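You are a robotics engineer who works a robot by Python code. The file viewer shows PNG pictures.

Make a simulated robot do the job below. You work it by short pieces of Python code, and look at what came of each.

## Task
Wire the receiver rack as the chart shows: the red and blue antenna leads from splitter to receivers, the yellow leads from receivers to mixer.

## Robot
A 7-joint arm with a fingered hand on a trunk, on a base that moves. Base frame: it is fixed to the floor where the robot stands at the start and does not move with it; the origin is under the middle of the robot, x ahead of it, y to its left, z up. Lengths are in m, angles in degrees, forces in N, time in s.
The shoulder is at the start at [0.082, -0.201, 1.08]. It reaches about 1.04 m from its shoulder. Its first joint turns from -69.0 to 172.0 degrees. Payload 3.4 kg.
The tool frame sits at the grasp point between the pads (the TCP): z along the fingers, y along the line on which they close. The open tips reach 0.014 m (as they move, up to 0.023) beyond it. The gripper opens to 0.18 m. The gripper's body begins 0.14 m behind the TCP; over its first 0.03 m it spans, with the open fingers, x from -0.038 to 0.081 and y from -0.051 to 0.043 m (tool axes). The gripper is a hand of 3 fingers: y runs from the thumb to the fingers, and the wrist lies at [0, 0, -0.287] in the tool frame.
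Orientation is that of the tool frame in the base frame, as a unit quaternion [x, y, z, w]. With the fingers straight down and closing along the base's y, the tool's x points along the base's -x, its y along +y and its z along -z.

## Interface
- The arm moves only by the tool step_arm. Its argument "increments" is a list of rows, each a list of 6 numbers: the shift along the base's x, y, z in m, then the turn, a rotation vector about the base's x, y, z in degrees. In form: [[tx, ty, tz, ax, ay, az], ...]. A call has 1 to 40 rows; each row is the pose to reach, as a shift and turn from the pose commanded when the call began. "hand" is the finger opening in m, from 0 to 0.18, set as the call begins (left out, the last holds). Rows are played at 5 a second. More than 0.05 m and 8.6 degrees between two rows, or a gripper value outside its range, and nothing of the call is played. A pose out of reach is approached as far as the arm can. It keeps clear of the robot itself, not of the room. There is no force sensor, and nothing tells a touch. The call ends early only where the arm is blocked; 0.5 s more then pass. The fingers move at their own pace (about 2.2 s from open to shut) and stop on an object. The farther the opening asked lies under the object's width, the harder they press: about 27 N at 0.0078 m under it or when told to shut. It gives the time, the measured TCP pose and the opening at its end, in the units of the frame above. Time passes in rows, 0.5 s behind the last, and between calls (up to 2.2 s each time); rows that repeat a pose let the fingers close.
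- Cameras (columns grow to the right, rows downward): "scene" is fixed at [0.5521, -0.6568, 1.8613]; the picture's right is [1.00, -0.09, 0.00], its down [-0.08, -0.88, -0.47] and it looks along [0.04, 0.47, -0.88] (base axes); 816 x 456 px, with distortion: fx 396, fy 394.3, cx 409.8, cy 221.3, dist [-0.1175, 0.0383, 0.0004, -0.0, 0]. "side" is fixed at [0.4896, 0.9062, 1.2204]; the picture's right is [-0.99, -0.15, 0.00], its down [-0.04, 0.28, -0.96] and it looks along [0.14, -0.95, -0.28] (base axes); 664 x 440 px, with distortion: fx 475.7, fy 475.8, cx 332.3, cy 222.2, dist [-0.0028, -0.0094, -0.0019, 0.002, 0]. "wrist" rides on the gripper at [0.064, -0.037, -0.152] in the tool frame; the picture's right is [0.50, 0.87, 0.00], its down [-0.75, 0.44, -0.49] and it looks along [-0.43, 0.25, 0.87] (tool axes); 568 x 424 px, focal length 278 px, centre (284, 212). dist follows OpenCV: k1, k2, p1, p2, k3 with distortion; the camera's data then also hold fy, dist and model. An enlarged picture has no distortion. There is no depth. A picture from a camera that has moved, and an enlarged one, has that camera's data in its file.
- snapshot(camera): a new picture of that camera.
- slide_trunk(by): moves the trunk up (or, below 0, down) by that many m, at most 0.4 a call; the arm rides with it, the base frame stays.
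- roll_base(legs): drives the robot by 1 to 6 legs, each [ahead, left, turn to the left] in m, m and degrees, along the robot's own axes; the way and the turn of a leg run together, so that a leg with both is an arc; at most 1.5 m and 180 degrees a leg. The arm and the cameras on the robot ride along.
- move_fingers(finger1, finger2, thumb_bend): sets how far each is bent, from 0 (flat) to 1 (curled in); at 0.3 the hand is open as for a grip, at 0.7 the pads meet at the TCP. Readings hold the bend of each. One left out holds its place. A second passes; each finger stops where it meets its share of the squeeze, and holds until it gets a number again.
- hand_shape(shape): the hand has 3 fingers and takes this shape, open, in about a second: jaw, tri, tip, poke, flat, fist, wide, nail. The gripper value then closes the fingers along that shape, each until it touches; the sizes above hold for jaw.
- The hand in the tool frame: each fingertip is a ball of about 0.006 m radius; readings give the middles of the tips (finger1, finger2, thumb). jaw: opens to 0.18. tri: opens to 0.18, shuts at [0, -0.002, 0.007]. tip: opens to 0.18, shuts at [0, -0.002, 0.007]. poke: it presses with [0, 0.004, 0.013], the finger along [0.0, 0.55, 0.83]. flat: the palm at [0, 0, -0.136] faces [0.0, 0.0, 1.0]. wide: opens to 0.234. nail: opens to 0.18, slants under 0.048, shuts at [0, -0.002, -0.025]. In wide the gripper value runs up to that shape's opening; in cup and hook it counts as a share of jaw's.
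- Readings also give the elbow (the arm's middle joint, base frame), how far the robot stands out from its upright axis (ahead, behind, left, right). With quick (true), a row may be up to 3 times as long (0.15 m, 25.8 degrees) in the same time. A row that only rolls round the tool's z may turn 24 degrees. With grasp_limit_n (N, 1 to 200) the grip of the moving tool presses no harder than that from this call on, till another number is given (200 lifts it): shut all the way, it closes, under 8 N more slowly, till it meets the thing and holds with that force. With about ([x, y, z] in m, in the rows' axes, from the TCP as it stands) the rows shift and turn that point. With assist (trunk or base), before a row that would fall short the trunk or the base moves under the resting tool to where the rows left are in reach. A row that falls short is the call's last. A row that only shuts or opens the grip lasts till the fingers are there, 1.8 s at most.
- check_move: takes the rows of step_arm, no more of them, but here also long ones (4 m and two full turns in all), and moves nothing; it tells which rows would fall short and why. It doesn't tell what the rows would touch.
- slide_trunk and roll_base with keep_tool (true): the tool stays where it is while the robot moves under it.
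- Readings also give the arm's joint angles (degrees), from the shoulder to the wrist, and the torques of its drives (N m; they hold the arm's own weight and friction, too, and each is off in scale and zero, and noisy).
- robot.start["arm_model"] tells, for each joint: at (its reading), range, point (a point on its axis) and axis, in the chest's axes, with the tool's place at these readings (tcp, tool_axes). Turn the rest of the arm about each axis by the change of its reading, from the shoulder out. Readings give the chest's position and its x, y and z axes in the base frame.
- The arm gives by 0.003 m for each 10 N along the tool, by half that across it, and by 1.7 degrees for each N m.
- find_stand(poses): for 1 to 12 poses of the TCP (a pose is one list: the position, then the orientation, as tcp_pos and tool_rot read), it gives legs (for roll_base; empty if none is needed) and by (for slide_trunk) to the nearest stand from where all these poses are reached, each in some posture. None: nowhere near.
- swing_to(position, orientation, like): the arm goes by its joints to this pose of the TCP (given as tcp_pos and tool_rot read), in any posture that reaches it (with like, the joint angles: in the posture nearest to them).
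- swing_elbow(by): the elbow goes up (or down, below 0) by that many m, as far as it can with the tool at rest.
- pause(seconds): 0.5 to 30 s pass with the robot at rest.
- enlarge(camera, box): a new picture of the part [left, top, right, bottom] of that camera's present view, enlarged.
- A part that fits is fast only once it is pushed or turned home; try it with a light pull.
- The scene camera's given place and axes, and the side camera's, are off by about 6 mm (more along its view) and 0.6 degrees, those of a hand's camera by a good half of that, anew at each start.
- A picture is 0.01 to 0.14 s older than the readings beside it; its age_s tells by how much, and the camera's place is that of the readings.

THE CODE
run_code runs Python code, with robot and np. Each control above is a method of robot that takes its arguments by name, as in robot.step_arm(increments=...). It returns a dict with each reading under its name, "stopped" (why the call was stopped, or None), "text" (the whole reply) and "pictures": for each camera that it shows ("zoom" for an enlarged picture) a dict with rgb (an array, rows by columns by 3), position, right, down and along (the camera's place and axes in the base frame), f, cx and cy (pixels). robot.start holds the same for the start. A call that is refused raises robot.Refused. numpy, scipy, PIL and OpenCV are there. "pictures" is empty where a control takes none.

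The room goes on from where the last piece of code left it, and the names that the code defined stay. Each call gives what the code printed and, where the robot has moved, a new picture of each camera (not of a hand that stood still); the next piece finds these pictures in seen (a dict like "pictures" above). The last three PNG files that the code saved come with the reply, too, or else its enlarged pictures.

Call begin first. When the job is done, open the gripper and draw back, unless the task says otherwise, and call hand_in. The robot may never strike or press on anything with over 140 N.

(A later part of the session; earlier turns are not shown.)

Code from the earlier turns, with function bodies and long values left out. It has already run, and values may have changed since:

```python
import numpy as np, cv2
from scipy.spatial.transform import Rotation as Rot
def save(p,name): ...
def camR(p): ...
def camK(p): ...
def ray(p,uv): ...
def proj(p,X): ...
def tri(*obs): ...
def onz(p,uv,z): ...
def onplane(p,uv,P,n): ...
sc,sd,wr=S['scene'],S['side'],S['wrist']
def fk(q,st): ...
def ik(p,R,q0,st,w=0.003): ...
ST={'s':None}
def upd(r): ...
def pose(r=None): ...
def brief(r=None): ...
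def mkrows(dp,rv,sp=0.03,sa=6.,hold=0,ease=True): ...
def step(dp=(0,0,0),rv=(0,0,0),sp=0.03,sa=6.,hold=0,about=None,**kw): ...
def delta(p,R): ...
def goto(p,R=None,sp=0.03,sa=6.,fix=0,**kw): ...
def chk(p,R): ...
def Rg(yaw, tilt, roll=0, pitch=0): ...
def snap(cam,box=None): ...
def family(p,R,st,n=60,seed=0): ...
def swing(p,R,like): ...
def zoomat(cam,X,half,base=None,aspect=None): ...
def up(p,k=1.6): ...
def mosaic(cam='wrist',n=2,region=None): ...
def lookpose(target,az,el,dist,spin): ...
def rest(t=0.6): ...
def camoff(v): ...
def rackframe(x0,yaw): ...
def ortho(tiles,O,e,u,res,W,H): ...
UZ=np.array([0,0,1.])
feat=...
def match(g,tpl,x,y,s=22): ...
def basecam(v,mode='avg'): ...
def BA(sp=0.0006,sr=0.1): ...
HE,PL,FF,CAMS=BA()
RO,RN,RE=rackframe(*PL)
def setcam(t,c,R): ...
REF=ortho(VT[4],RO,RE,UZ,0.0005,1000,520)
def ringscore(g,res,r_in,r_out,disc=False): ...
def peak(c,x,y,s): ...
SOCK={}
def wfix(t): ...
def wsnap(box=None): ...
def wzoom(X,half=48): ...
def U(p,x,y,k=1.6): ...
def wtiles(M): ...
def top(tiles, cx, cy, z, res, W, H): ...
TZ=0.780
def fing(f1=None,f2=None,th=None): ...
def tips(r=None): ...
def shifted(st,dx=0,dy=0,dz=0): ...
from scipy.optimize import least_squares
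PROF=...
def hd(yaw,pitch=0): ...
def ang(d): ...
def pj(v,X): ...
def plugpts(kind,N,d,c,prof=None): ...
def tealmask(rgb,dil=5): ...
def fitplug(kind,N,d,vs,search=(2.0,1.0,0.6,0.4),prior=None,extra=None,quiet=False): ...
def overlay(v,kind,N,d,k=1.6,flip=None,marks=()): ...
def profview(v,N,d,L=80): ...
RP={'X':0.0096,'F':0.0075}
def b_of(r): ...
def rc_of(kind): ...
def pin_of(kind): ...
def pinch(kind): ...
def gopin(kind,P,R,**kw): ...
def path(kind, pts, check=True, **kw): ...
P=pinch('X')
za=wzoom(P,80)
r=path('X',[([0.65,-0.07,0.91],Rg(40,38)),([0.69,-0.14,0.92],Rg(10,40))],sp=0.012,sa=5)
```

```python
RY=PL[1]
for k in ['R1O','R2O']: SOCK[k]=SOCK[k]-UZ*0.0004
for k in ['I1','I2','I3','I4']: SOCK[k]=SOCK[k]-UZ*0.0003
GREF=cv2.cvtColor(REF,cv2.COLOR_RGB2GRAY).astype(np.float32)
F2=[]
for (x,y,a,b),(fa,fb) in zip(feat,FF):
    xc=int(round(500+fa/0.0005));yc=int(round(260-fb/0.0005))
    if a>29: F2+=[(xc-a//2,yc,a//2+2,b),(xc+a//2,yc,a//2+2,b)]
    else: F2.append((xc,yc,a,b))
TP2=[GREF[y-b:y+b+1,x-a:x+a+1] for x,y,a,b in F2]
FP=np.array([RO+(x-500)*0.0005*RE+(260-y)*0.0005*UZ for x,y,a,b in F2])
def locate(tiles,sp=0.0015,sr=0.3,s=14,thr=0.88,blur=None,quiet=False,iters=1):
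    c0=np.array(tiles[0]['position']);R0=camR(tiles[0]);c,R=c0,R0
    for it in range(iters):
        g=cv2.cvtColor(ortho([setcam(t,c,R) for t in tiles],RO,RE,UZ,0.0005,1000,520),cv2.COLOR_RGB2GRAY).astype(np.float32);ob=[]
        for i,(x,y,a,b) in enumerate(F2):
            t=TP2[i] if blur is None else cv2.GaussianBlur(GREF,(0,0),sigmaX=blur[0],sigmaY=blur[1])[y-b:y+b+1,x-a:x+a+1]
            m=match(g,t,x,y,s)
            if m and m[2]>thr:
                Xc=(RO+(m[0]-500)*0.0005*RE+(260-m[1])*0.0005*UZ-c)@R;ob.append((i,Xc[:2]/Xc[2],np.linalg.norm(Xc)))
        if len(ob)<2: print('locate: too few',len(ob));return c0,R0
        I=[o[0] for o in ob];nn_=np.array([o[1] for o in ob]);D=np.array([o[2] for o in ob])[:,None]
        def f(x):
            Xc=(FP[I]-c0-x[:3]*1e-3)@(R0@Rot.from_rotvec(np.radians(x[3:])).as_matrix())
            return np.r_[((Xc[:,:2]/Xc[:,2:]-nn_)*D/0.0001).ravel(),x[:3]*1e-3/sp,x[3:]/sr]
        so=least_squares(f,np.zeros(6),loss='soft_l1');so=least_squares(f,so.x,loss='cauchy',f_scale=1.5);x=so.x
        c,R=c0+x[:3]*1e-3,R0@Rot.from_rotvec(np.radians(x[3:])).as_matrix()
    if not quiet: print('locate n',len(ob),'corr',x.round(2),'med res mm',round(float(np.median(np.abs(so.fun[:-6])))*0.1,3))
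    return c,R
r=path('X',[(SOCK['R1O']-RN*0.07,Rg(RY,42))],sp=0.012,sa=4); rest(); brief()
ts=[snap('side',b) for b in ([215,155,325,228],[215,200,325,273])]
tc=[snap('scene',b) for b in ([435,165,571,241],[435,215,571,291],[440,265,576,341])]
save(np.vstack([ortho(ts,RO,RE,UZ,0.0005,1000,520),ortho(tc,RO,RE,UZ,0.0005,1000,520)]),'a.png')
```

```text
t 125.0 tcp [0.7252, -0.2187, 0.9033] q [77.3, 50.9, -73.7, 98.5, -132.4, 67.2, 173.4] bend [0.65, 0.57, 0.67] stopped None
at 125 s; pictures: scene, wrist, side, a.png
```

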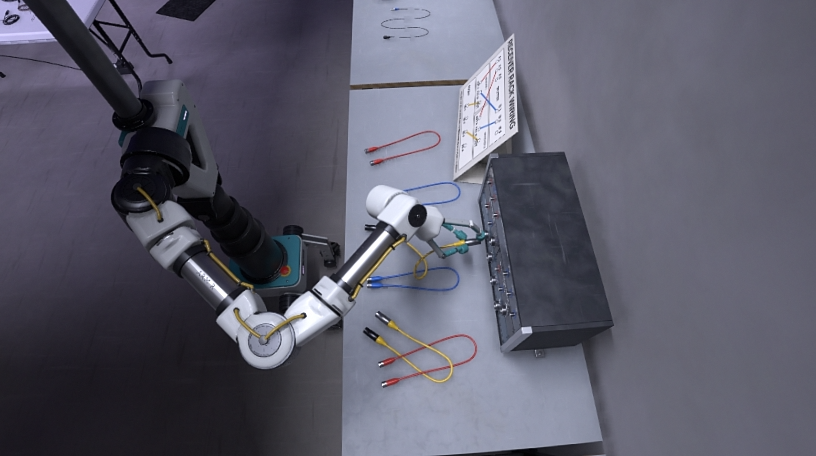

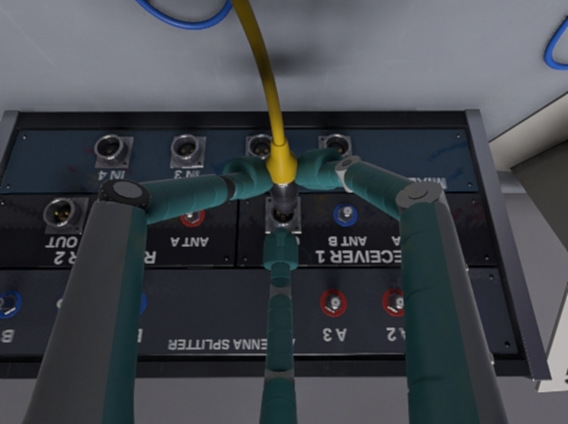

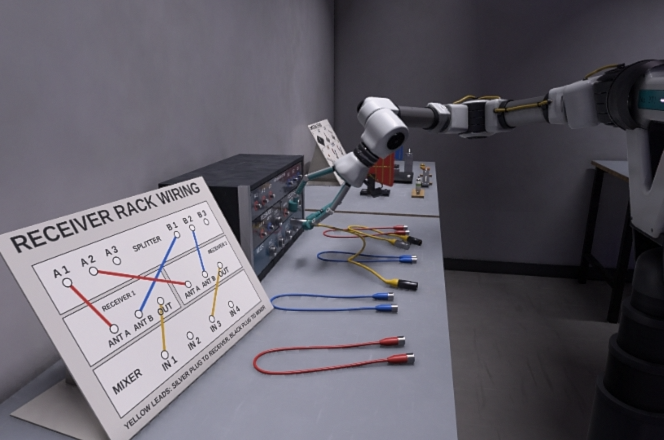

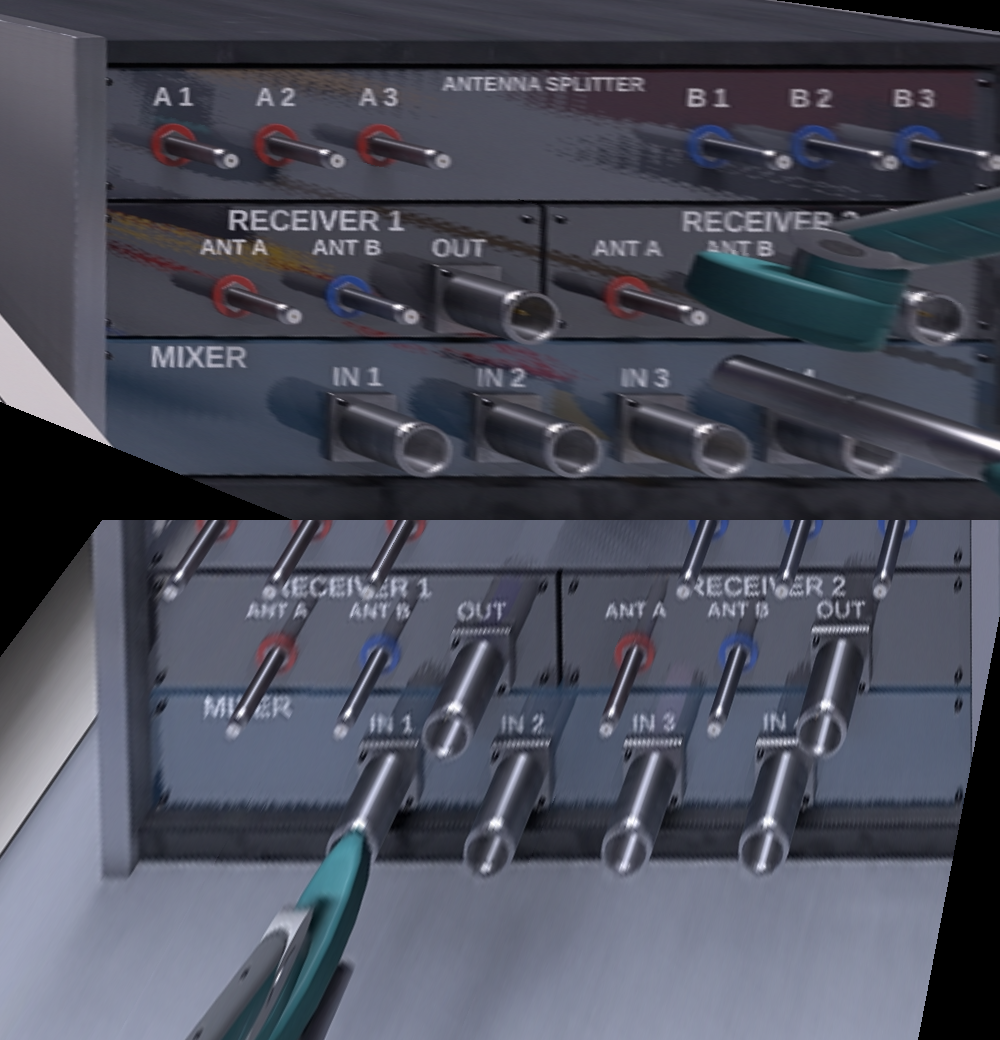

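```python
def pnp(t,pts,sp=0.008,sr=0.8):
    c0=np.array(t['position']);R0=camR(t)
    def f(x):
        R=R0@Rot.from_rotvec(np.radians(x[3:])).as_matrix();c=c0+x[:3]*1e-3;res=[]
        for X,dirn,sg in pts:
            Xc=(X-c)@R;n=dirn@R0;res+=list((Xc[:2]/Xc[2]-n[:2]/n[2])*np.linalg.norm(Xc)/sg)
        return np.r_[res,x[:3]*1e-3/sp,x[3:]/sr]
    so=least_squares(f,np.zeros(6));print(so.x.round(2),so.fun.round(1));x=so.x
    return c0+x[:3]*1e-3,R0@Rot.from_rotvec(np.radians(x[3:])).as_matrix()
def opt(t,x,y): return RO+(x-500)*.0005*RE+(260-y)*.0005*UZ
zs0=snap('side',[310,215,440,315]);zc0=snap('scene',[345,220,545,400])
NS0=np.array([0.4509,-0.1167,0.7895]);NB0=np.array([0.4366,-0.1703,0.789])
t=ts[0];cs=pnp(t,[(opt(t,*b),opt(t,*a)-t['position'],0.0003) for a,b in [((174,97),(143,85)),((914,98),(860,86)),((357,376),(322,359)),((645,377),(601,360))]]+[(NS0,ray(zs0,(519,297))[1],0.001),(NB0,ray(zs0,(544,258))[1],0.001)])
t=tc[0];cc=pnp(t,[(opt(t,*b),opt(t,*a)-t['position'],0.0003) for a,b in [((481,90),(420,233)),((636,90),(584,233)),((391,203),(322,359)),((654,203),(601,360))]]+[(NS0,ray(zc0,(210,37))[1],0.001),(NB0,ray(zc0,(200,77))[1],0.001)])
cs=locate([setcam(t,*cs) for t in ts],sp=0.001,sr=0.05,thr=0.8,blur=(1.2,0.3),iters=2)
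cc=locate([setcam(t,*cc) for t in tc],sp=0.001,sr=0.05,thr=0.7,blur=(0.3,1.5),iters=2)
FIX={'side':cs,'scene':cc}
BASEPIC={'side':setcam(sd,*cs),'scene':setcam(sc,*cc)}
def fzoom(cam,X,half=None):
    half=half or {'side':56,'scene':68}[cam]
    return setcam(zoomat(cam,X,half,BASEPIC[cam]),*FIX[cam])
def wloc(**kw):
    T=[wsnap(b) for b in ([0,0,284,212],[284,0,568,212],[0,212,284,424],[284,212,568,424])]
    T.append(wsnap([142,106,426,318]))
    return locate(T,**kw),T
(c,R),T=wloc()
P=pinch('X');zw=setcam(wzoom(P+RN*0.01,70),c,R);zs=fzoom('side',P+RN*0.02);zc=fzoom('scene',P+RN*0.02)
d=hd(6,10);N=P+d*0.039
save(np.hstack([overlay(v,'X',N,d,k=1.1,marks=[SOCK['R1O']]) [:466] for v in (zw,zs,zc)]),'a.png')
```

```text
[ 3.99 -5.7   3.65 -0.13 -0.16 -0.08] [-0.2 -0.2 -0.2 -0.3  0.4 -0.2  0.2  0.6 -0.3 -0.4 -0.5  0.6  0.5 -0.7  0.5 -0.2 -0.2 -0.1]
[ -1.31   8.19 -12.88  -0.2   -0.67   0.53] [-0.4  0.3  0.1 -0.3 -0.1  0.4  0.3 -0.2  0.1 -0.9  0.2  0.3 -0.2  1.  -1.6 -0.2 -0.8  0.7]
locate n 30 corr [ 0.06 -0.76 -2.27  0.08 -0.    0.  ] med res mm 0.021
locate n 30 corr [-2.28  0.95  4.17 -0.14  0.07 -0.06] med res mm 0.055
locate n 14 corr [-0.15 -0.83 -0.41  0.01 -0.07 -0.05] med res mm 0.023
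at 125 s; pictures: none, as the robot has not moved
```

```python
def show(vs,kind,N,d,marks=()):
    for v,n in zip(vs,'abc'): save(overlay(v,kind,N,d,k=1.4,marks=marks),n+'.png')
N,d=fitplug('X',N,d,[zw,zs,zc],search=(4,3,2,1,0.6,0.4))
show([zw,zs,zc],'X',N,d,[SOCK['R1O']])
```

```text
fit N [ 0.7672 -0.2176  0.892 ] yaw,pitch [0.6 7. ] sd [0.05 0.05 0.07 0.06 0.08] n [35, 37, 46] inl 103
at 125 s; pictures: a.png, b.png, c.png
```

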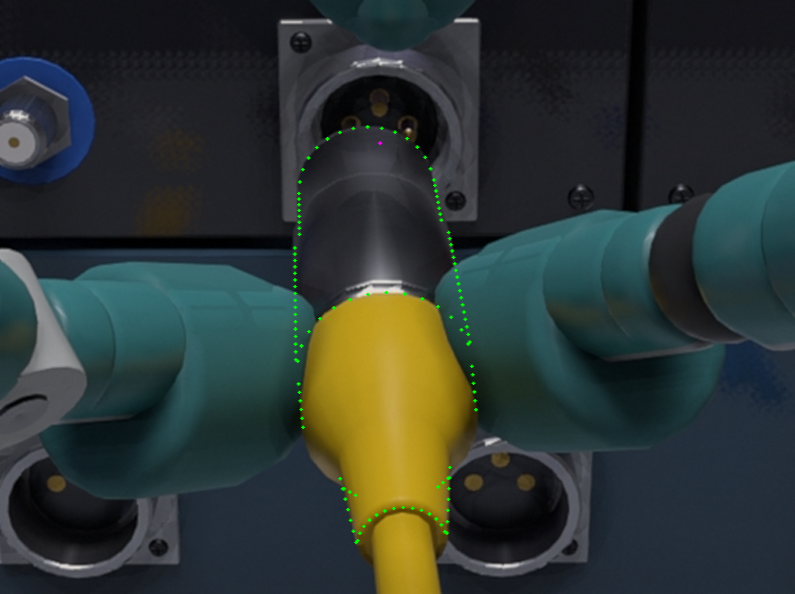

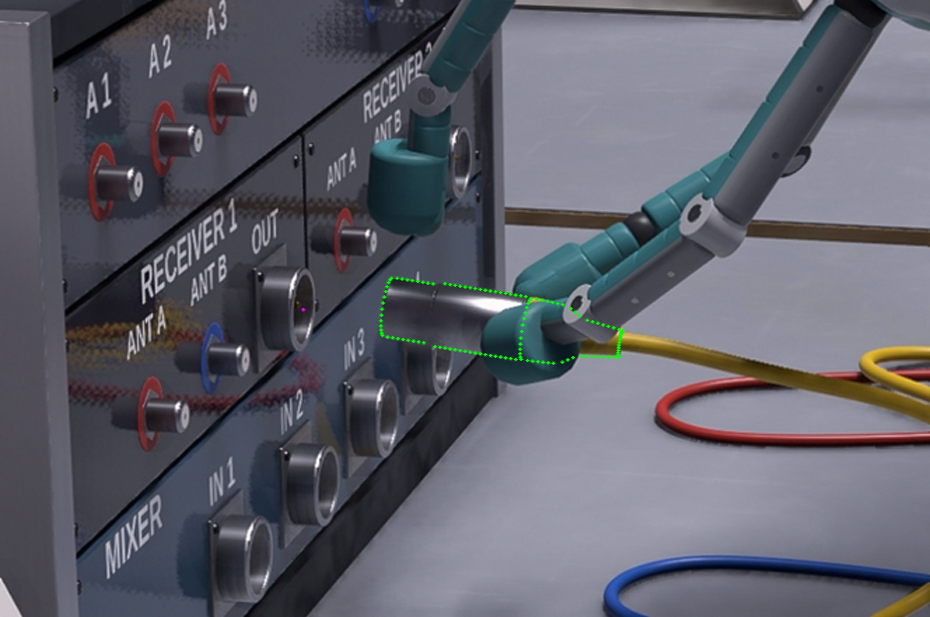

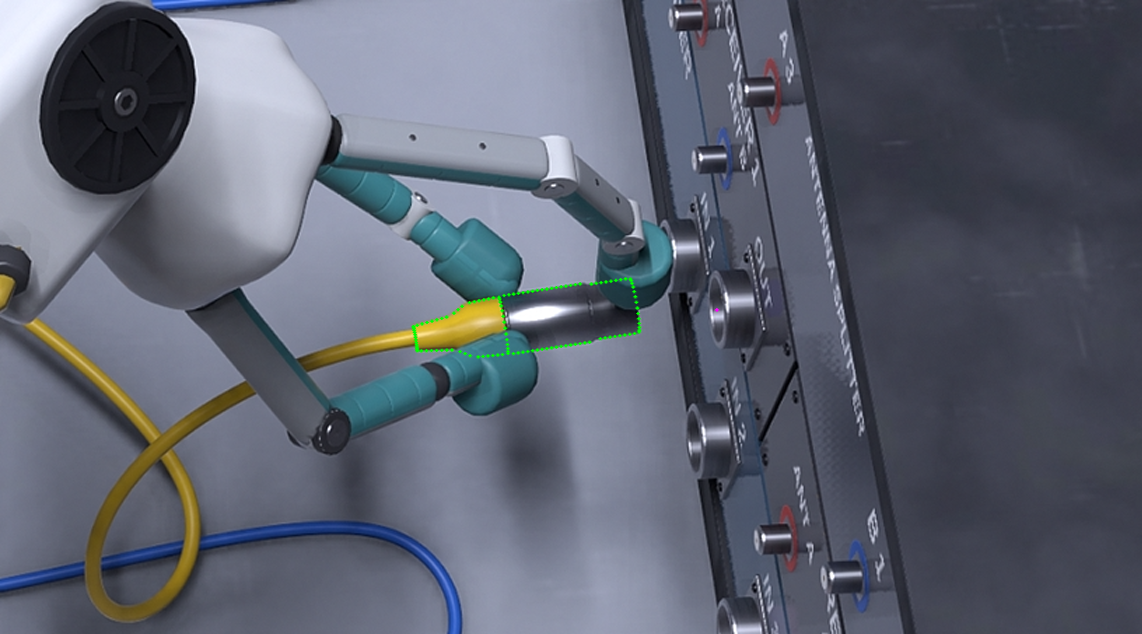

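```python
H={}
def sethold(kind,N,d):
    p,R=pose();H.update(kind=kind,N=R.T@(N-p),d=R.T@d)
def pred():
    p,R=pose();return p+R@H['N'],R@H['d']
def rel(nm,N,d):
    e=N-SOCK[nm];y,pt=ang(d);return dict(right=round(e@RE*1e3,2),up=round(e[2]*1e3,2),gap=round(-e@RN*1e3,2),yaw=round(y-RY,1),pitch=round(pt,1))
def measure(nm,cams=('wrist','side','scene'),search=(2,1.2,0.7,0.4),disp=True,N0=None,d0=None):
    rest(0.5);N,d=pred();kind=H['kind'];vs=[];ctr=N-d*0.02
    if N0 is not None: N,d=N0,d0
    for cam in cams:
        if cam=='wrist':
            (c,R),T=wloc();vs.append(setcam(wzoom(ctr,64),c,R))
        else: vs.append(fzoom(cam,ctr))
    N,d=fitplug(kind,N,d,vs,search=search);sethold(kind,N,d);H['vs']=vs;H['last']=(N,d)
    print(nm,{k:float(v) for k,v in rel(nm,N,d).items()})
    if disp: panel(vs,kind,N,d,[SOCK[nm]])
    return N,d
def panel(vs,kind,N,d,marks=(),name='a.png'):
    ims=[]
    for v in vs:
        if v['cam']=='wrist': im=overlay(v,kind,N,d,k=560/424,marks=marks)[:560,70:-70]
        else:
            k=2.;im=overlay(v,kind,N,d,k=k,marks=marks);u=pj(v,N-d*0.015)[0]*k
            x0=int(np.clip(u[0]-300,0,im.shape[1]-600));y0=int(np.clip(u[1]-280,0,im.shape[0]-560));im=im[y0:y0+560,x0:x0+600]
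        ims.append(im)
    save(np.hstack([i[:min(j.shape[0] for j in ims)] for i in ims]),name)
sethold('X',N,d)
r=upd(robot.swing_elbow(by=-0.1)); brief()
fing(None,0.64,None); N,d=measure('R1O',disp=False)
fing(None,0.66,None); N,d=measure('R1O'); print(ST['s']['fingertips'],ST['s']['bend'])
```

```text
t 126.4 tcp [0.7254, -0.2186, 0.9033] q [53.9, 43.3, -40.6, 99.9, -142.7, 78.9, 158.6] bend [0.65, 0.57, 0.67] stopped None
locate n 14 corr [-0.17 -0.99 -0.52 -0.03 -0.03 -0.  ] med res mm 0.016
fit N [ 0.7666 -0.2187  0.8921] yaw,pitch [-0.5  6.7] sd [0.17 0.11 0.18 0.12 0.24] n [9, 10, 2] inl 24
R1O {'right': -0.74, 'up': 2.98, 'gap': 27.72, 'yaw': 1.9, 'pitch': 6.7}
locate n 14 corr [-0.17 -0.96 -0.53 -0.03 -0.03 -0.01] med res mm 0.019
fit N [ 0.7668 -0.2187  0.8919] yaw,pitch [-0.5  6.5] sd [0.19 0.1  0.18 0.11 0.22] n [11, 8, 2] inl 23
R1O {'right': -0.75, 'up': 2.73, 'gap': 27.5, 'yaw': 1.9, 'pitch': 6.5}
[[0.0108, 0.0072, 0.0065], [-0.0128, 0.0079, 0.0069], [0.0002, -0.0132, 0.0066]] [0.67, 0.66, 0.67]
at 129 s; pictures: scene, wrist, side, a.png
```

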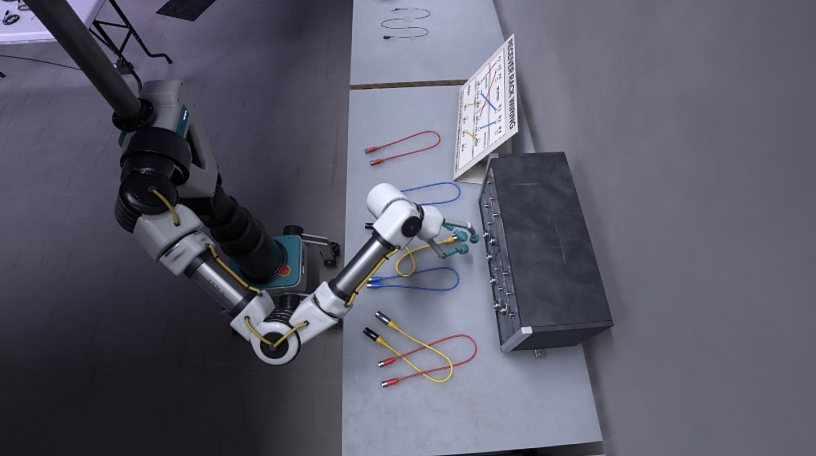

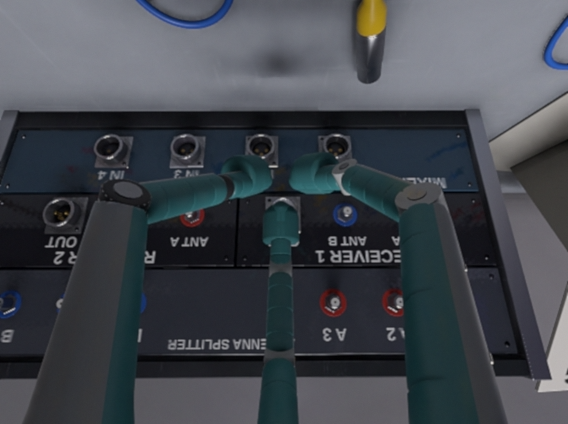

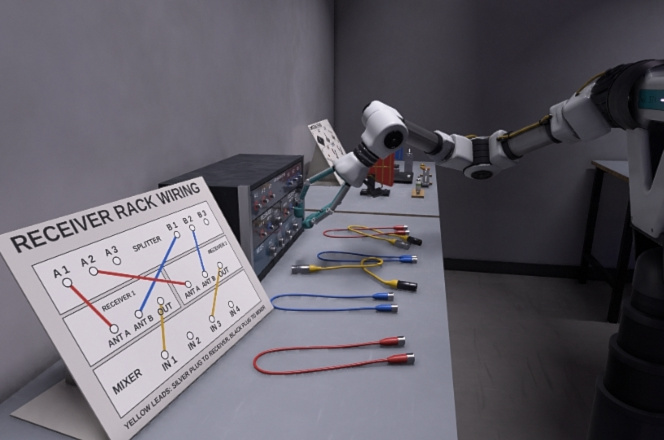

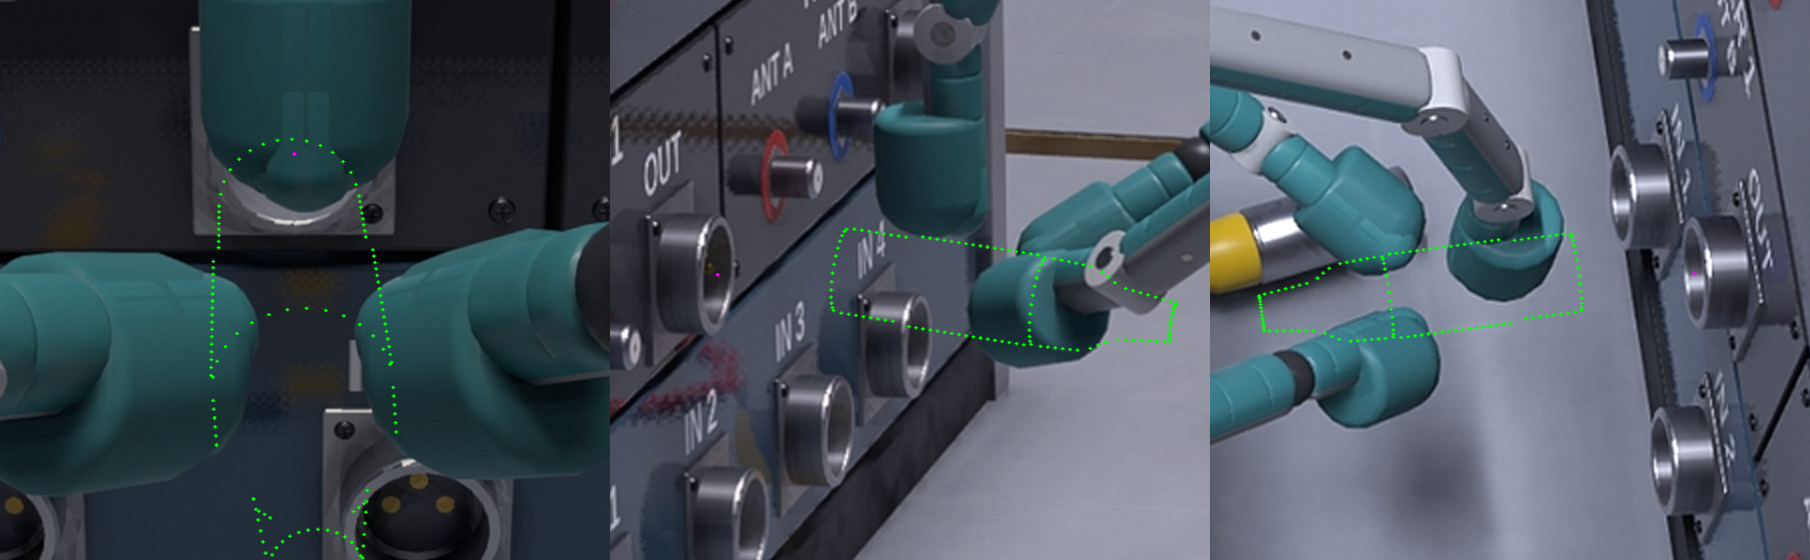

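```python
def grid(im,cx,cy,res,stepm=0.05):
    im=im.copy();Hh,W=im.shape[:2]
    for y in np.arange(np.ceil((cy-W/2*res)/stepm),np.floor((cy+W/2*res)/stepm)+1)*stepm:
        u=int(round(W/2-(y-cy)/res));cv2.putText(im,'%.2f'%y,(u-20,14),0,.42,(255,255,255),1,cv2.LINE_AA)
        for x in np.arange(np.ceil((cx-Hh/2*res)/stepm),np.floor((cx+Hh/2*res)/stepm)+1)*stepm:
            v=int(round(Hh/2-(x-cx)/res));cv2.drawMarker(im,(u,v),(255,255,255),cv2.MARKER_CROSS,5,1);cv2.putText(im,'%.2f'%x,(2,v+4),0,.42,(255,255,255),1,cv2.LINE_AA)
    return im
TV={}
def topview(cx=0.60,cy=-0.2,res=0.0006,W=1400,Hh=800,z=0.788,name='a.png',cam='scene'):
    cs_=np.array([[cx+a*Hh/2*res,cy+b*W/2*res,z] for a in(-1,1) for b in(-1,1)]);uv=proj(BASEPIC[cam],cs_);h,w_=BASEPIC[cam]['rgb'].shape[:2]
    x0,y0=np.maximum(uv.min(0)-3,0);x1,y1=np.minimum(uv.max(0)+3,[w_,h]);tw=min(max(x1-x0,136),230);th=tw*h/w_
    T=[]
    for xx in np.linspace(x0,max(x0,x1-tw),int(np.ceil((x1-x0)/tw*1.05))):
        for yy in np.linspace(y0,max(y0,y1-th),int(np.ceil((y1-y0)/th*1.15))): T.append(setcam(snap(cam,[xx,yy,min(w_,xx+tw),min(h,yy+th)]),*FIX[cam]))
    im=top(T,cx,cy,z,res,W,Hh);TV.update(cx=cx,cy=cy,res=res,W=W,H=Hh,z=z,T=T);save(grid(im,cx,cy,res),name);return im
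def tv(u,v): return np.array([TV['cx']+(TV['H']/2-v)*TV['res'],TV['cy']+(TV['W']/2-u)*TV['res'],TV['z']])
r=goto([0.66,-0.33,1.0],Rg(5,40)); brief()
_=topview()
```

```text
t 131.5 tcp [0.6604, -0.3299, 0.9981] q [52.5, 62.5, -29.8, 105.3, -119.3, 78.4, 143.1] bend [0.67, 0.66, 0.67] stopped None
at 132 s; pictures: scene, wrist, side, a.png
```

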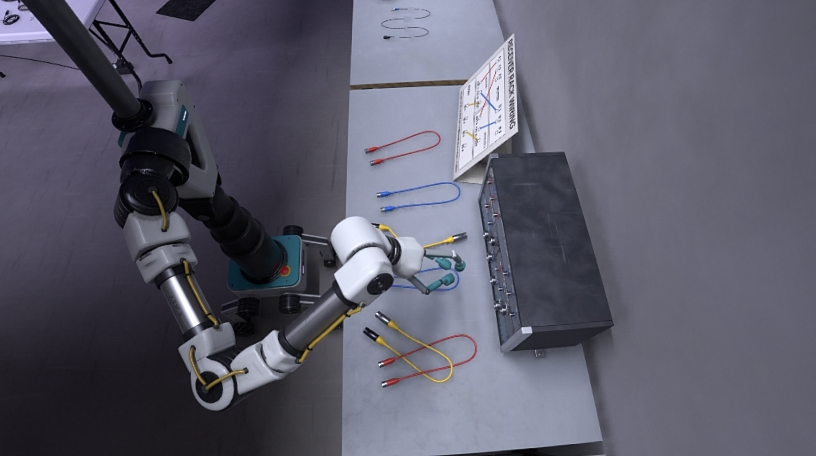

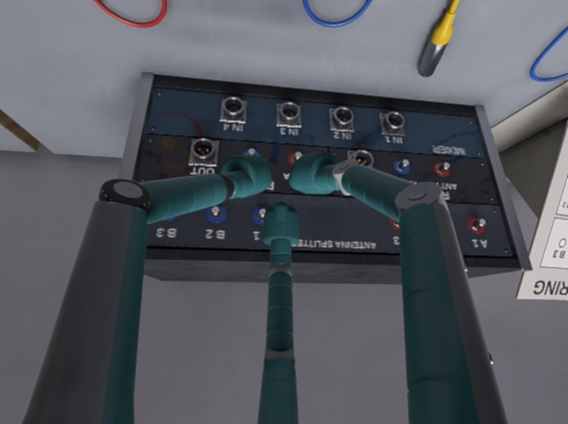

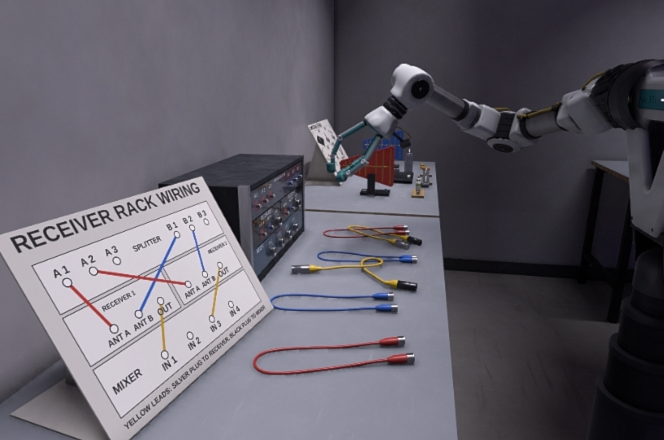

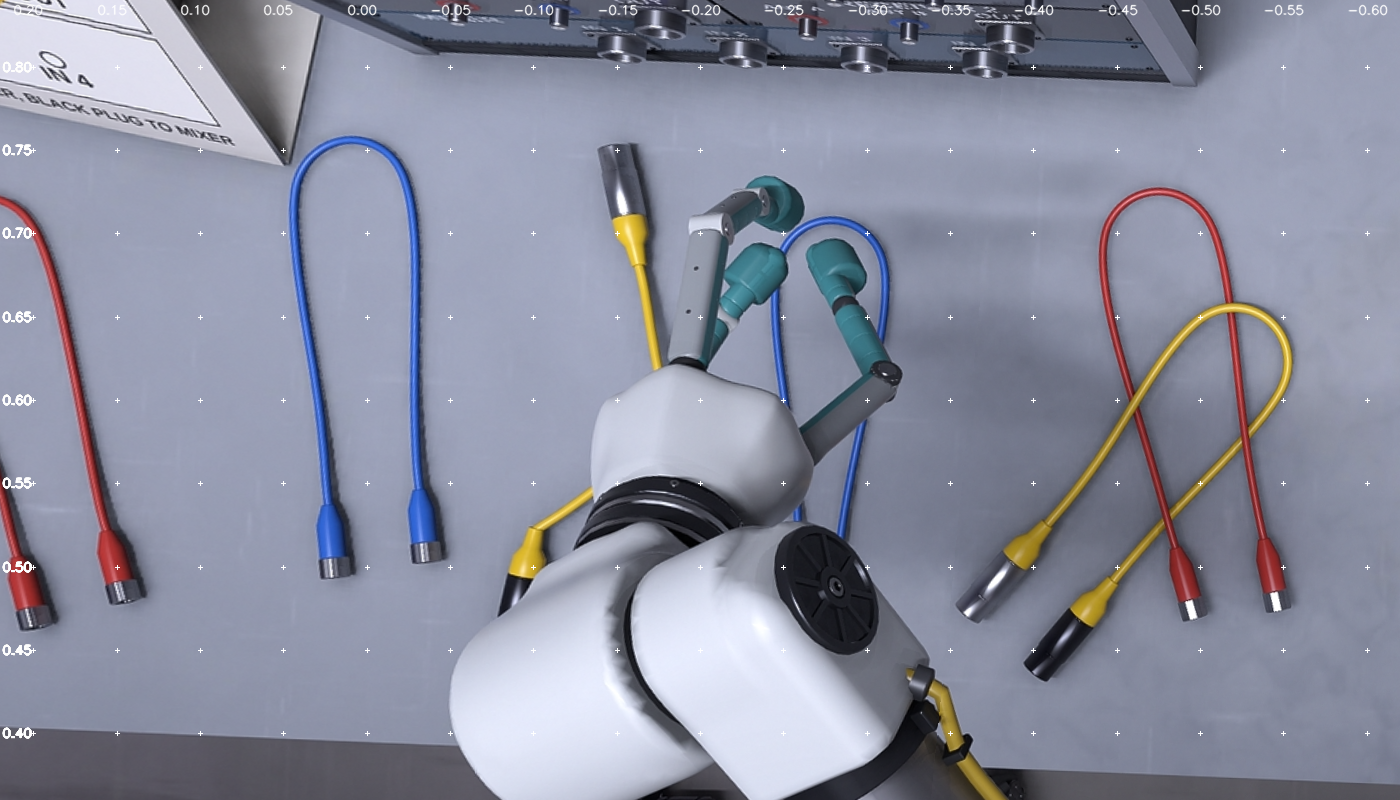

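```python
SIG=np.array([.25,.2,.12,.2,.05,.07,.03])
def tau(r=None): return np.array((r or ST['s'])['joint torques'])
def force(t0,at=None):
    st=ST['s'];p,R,pts,axs=fk(st['joint angles'],st);at=p if at is None else at
    J=np.array([np.cross(a,at-q) for a,q in zip(axs,pts)])
    return -np.linalg.lstsq(J/SIG[:,None],(tau()-t0)/SIG,rcond=None)[0]
def ontable(kind): return lambda N,d:np.array([(N[2]-TZ-{'X':0.0096,'F':0.0083}[kind])/0.0007,d[2]/0.015])
def hover(kind,N,d,tilt,s,via=(),h=0.035,pre=0.007,third=0.6,search=(4,3,2,1,0.6,0.4)):
    yaw=ang(d)[0];P=np.array(N)-d*s;P[2]=TZ+RP[kind]+h
    bo=b_of(rc_of(kind)+pre);fing(bo,third,bo)
    r=path(kind,list(via)+[(P,Rg(yaw,tilt))],sp=0.025)
    if r is None: return None
    rest();brief();z=wzoom(N-d*PROF[kind]['L']*0.0005,70)
    N,d=fitplug(kind,N,d,[z],search=search,extra=ontable(kind))
    save(overlay(z,kind,N,d,k=1.3,marks=[tips()]),'a.png');return N,d
def touchdown(maxd=0.005,st_=0.0008,thr=2.0):
    t0=tau();dn=0
    while dn<maxd:
        step([0,0,-st_]);dn+=st_;F=force(t0)
        if F[2]>thr: break
    print('down',round(dn*1e3,1),'F',F.round(1),'tips h',((tips()[:,2]-TZ)*1e3).round(1));return F[2]>thr
N=tv(617,146);d=N-tv(637,264);d/=np.linalg.norm(d)
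N,d=hover('X',N,d,40,0.039,via=[([0.68,-0.17,0.92],Rg(10,40))])
```

```text
t 136.0 tcp [0.717, -0.1562, 0.8354] q [49.4, 39.7, -42.9, 96.9, -141.3, 70.9, 148.8] bend [0.61, 0.6, 0.61] stopped None
fit N [ 0.75   -0.1483  0.7898] yaw,pitch [12.5  0.4] sd [0.44 0.11 0.24 0.09 0.17] n [75] inl 81
at 136 s; pictures: scene, wrist, side, a.png
```

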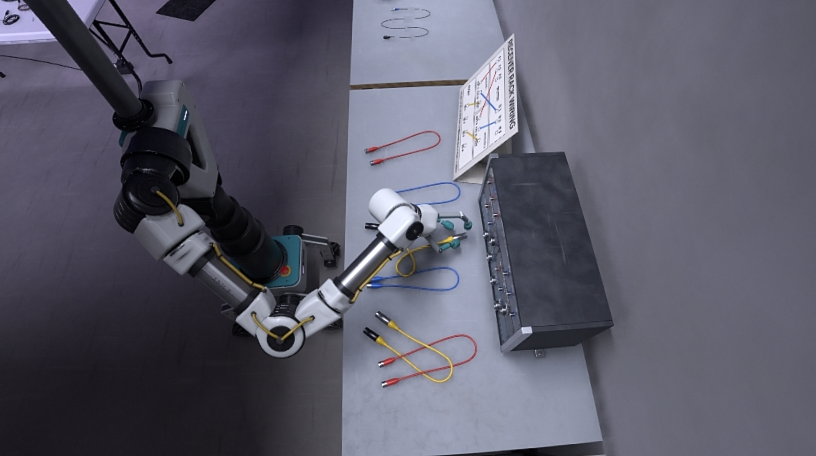

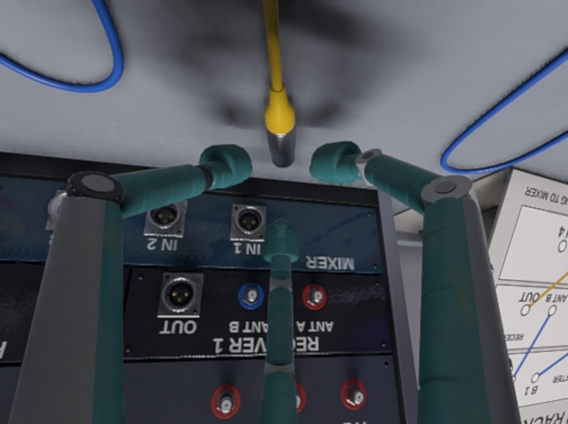

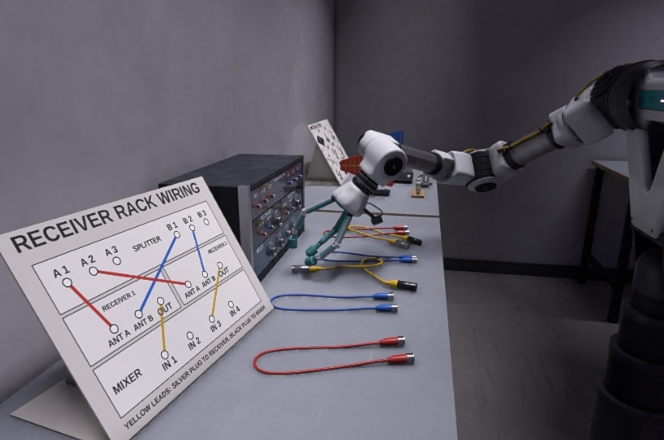

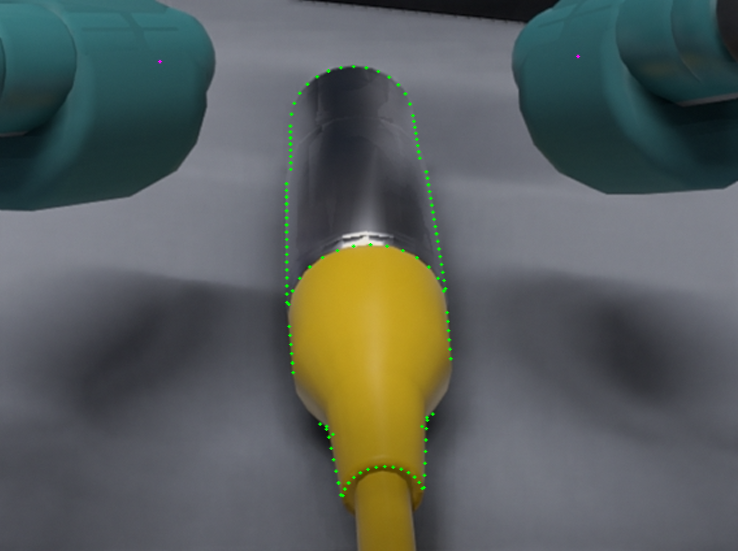

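```python
def inhand(N,d):
    T=tips();out=[]
    lat=np.cross(UZ,d);lat/=np.linalg.norm(lat);upv=np.cross(d,lat)
    for t in T: e=t-N;out.append([round(float(x)*1e3,1) for x in(-e@d,e@lat,e@upv)])
    reltilt=90-np.degrees(np.arccos(pose()[1][:,2]@d))
    print('  tips (s,left,up) f1',out[0],'f2',out[1],'th',out[2],'rel tilt %.1f'%reltilt,'t',ST['s']['clock'])
def descend(kind,N,d,tilt,s,pre2=0.002):
    yaw=ang(d)[0];P=np.array(N)-d*s;P[2]=TZ+0.012;R=Rg(yaw,tilt)
    gopin(kind,P+[0,0,0.008],R,sp=0.01,fix=1);gopin(kind,P,R,sp=0.005)
    b=b_of(rc_of(kind)+pre2);fing(b,None,b)
    h=tips()[[0,2],2].mean()-TZ
    if h>0.0095: step([0,0,0.009-h],hold=1)
    else: rest(0.5)
    touchdown()
def look(cams=('wrist','side'),search=(2,1.2,0.7,0.4),name='a.png',loc=False):
    N,d=pred();ctr=N-d*0.025
    vs=[(setcam(wzoom(ctr,64),*wloc(quiet=True)[0]) if loc else wzoom(ctr,64)) if c=='wrist' else fzoom(c,ctr) for c in cams]
    N,d=fitplug(H['kind'],N,d,vs,search=search);sethold(H['kind'],N,d);inhand(N,d)
    if name: panel(vs,H['kind'],N,d,[tips()],name)
    return N,d
descend('X',N,d,40,0.039)
fing(0.662,None,0.662); sethold('X',N,d)
look(('wrist',),name=None)
fing(None,0.645,None)
look(('wrist',),name='a.png')
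step([0,0,0.02],sp=0.006); rest()
look(('wrist',),name='b.png')
for i in range(3):
    step([0,0,0.002],hold=10); step([0,0,-0.002],hold=10); look(('wrist',),name='c.png')
```

```text
down 0.8 F [-0.4 -0.5  3.1] tips h [ 7.4 32.6  7.6]
fit N [ 0.7482 -0.1481  0.7919] yaw,pitch [12.5  1.1] sd [4.33 0.63 1.37 0.44 0.86] n [6] inl 11
  tips (s,left,up) f1 [40.9, 7.5, -4.6] f2 [8.8, 1.5, 20.5] th [41.5, -19.0, -3.4] rel tilt 39.2 t 143.1
fit N [ 0.7503 -0.1448  0.7906] yaw,pitch [15.3  3. ] sd [0.97 0.23 0.27 0.09 0.47] n [33] inl 38
  tips (s,left,up) f1 [39.1, 15.6, -1.4] f2 [18.4, -0.8, 17.4] th [40.5, -13.3, -0.1] rel tilt 37.2 t 144.5
fit N [ 0.7496 -0.145   0.8117] yaw,pitch [17.4  4.9] sd [0.83 0.58 1.03 0.8  1.22] n [10] inl 15
  tips (s,left,up) f1 [41.1, 13.5, -0.0] f2 [17.2, -2.1, 16.9] th [40.4, -14.8, -1.2] rel tilt 35.1 t 146.7
fit N [ 0.7466 -0.1424  0.8131] yaw,pitch [21.9  6.2] sd [0.72 0.23 0.33 0.17 0.51] n [23] inl 28
  tips (s,left,up) f1 [39.7, 13.8, -0.7] f2 [16.9, -3.5, 15.9] th [41.3, -14.5, -1.6] rel tilt 33.4 t 151.3
fit N [ 0.7445 -0.142   0.813 ] yaw,pitch [24.5  5.2] sd [0.51 0.15 0.18 0.1  0.23] n [46] inl 50
  tips (s,left,up) f1 [34.9, 13.3, -2.2] f2 [13.1, -4.9, 14.9] th [37.7, -14.9, -3.0] rel tilt 34.0 t 155.9
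fit N [ 0.7437 -0.1427  0.8126] yaw,pitch [24.7  5.4] sd [0.5  0.15 0.17 0.1  0.21] n [43] inl 47
  tips (s,left,up) f1 [34.5, 13.2, -2.2] f2 [12.7, -5.1, 14.7] th [37.4, -15.0, -3.0] rel tilt 33.8 t 160.5
at 161 s; pictures: scene, wrist, side, a.png, b.png, c.png
```

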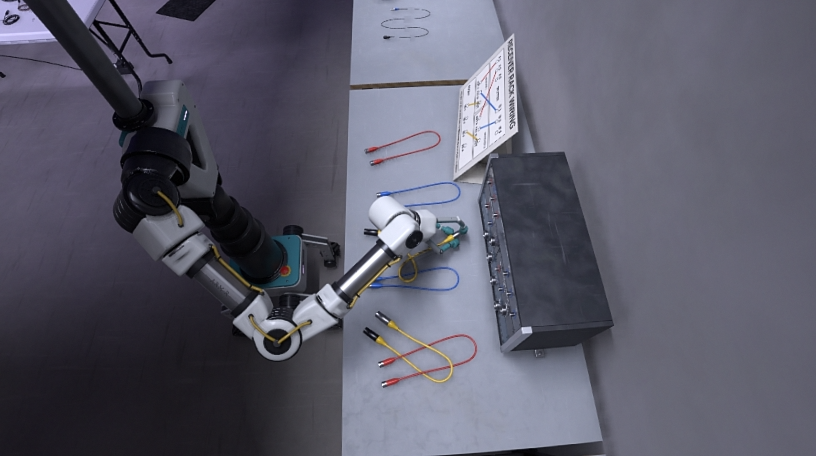

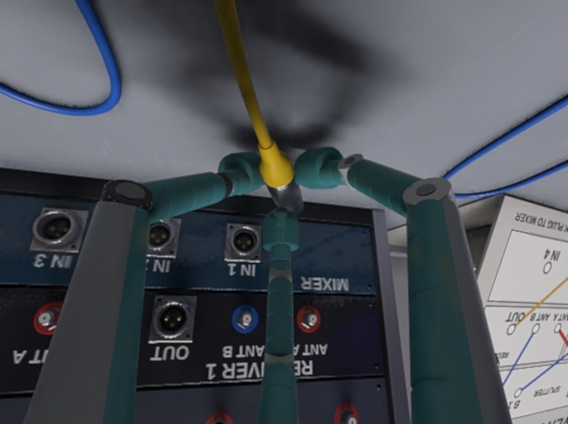

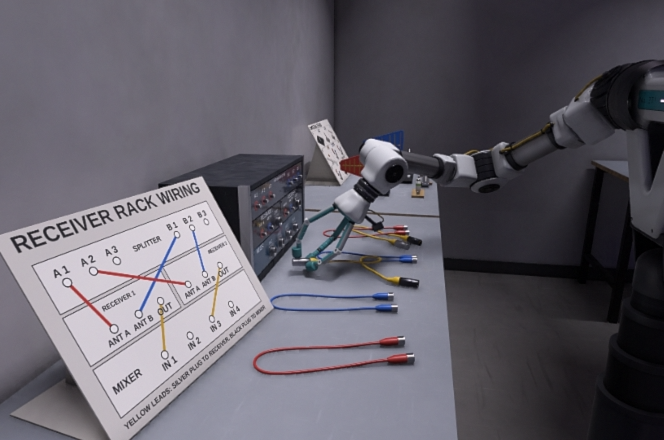

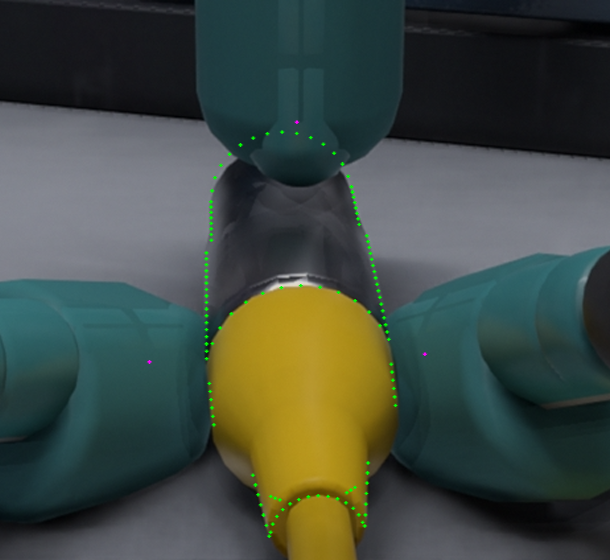

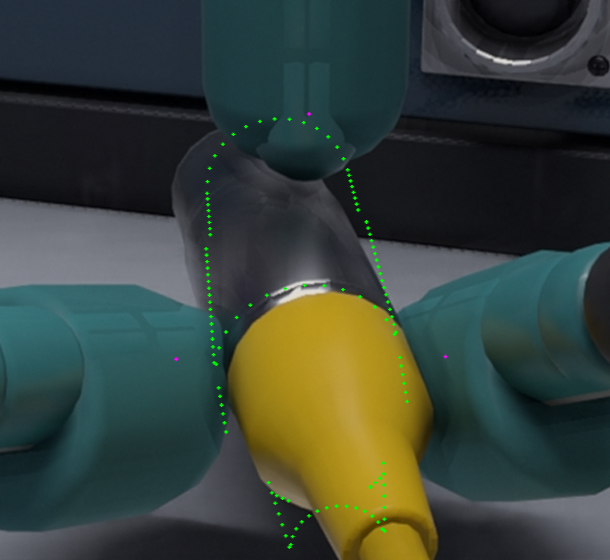

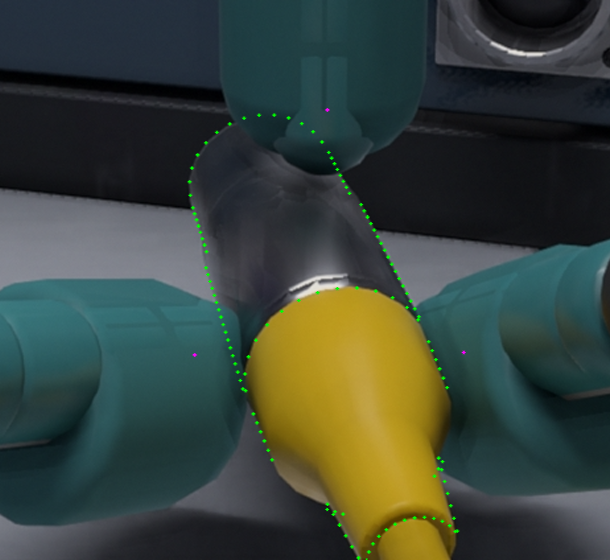

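```python
step([-0.03,0,0.04],sp=0.01); 
look(name=None)
ims=[]
for bp,bt in [(0.668,0.655),(0.672,0.665),(0.675,0.675)]:
    fing(bp,bt,bp); rest(0.5); print(ST['s']['bend'],ST['s']['fingertips'])
    look(search=(5,4,3,2,1,0.6,0.4),name='abc'[len(ims)]+'.png'); ims.append(0)
```

```text
fit N [ 0.7141 -0.1425  0.8525] yaw,pitch [24.6  5.2] sd [0.12 0.18 0.1  0.18 0.15] n [32, 27] inl 61
  tips (s,left,up) f1 [34.6, 14.4, -1.9] f2 [12.8, -3.8, 15.2] th [37.4, -13.8, -2.7] rel tilt 34.0 t 162.4
[0.66, 0.65, 0.66] [[0.0131, 0.0081, 0.0082], [-0.0151, 0.0093, 0.0072], [-0.0002, -0.0166, 0.0076]]
fit N [ 0.7108 -0.1481  0.8719] yaw,pitch [13.  22.4] sd [1.13 1.81 1.49 2.52 1.6 ] n [4, 7] inl 13
  tips (s,left,up) f1 [36.1, 11.9, -11.5] f2 [12.6, -1.1, -2.9] th [37.0, -16.2, -11.1] rel tilt 17.8 t 164.1
[0.67, 0.66, 0.67] [[0.0112, 0.0056, 0.0081], [-0.0143, 0.008, 0.0072], [0.0003, -0.0132, 0.0073]]
fit N [ 0.71   -0.1419  0.8709] yaw,pitch [20.  21.1] sd [2.26 3.34 1.46 5.47 1.86] n [3, 7] inl 14
  tips (s,left,up) f1 [35.2, 6.1, -11.3] f2 [14.8, -6.6, -2.2] th [37.9, -15.4, -9.5] rel tilt 18.9 t 165.5
[0.67, 0.67, 0.67] [[0.0112, 0.0056, 0.0081], [-0.0123, 0.0068, 0.0073], [0.0003, -0.0132, 0.0073]]
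fit N [ 0.7051 -0.1351  0.8734] yaw,pitch [29.7 23.9] sd [0.44 0.42 0.18 0.81 0.25] n [5, 12] inl 15
  tips (s,left,up) f1 [34.6, 2.5, -12.8] f2 [18.1, -12.1, -4.6] th [40.4, -18.2, -9.4] rel tilt 14.8 t 166.9
at 167 s; pictures: scene, wrist, side, a.png, b.png, c.png
```

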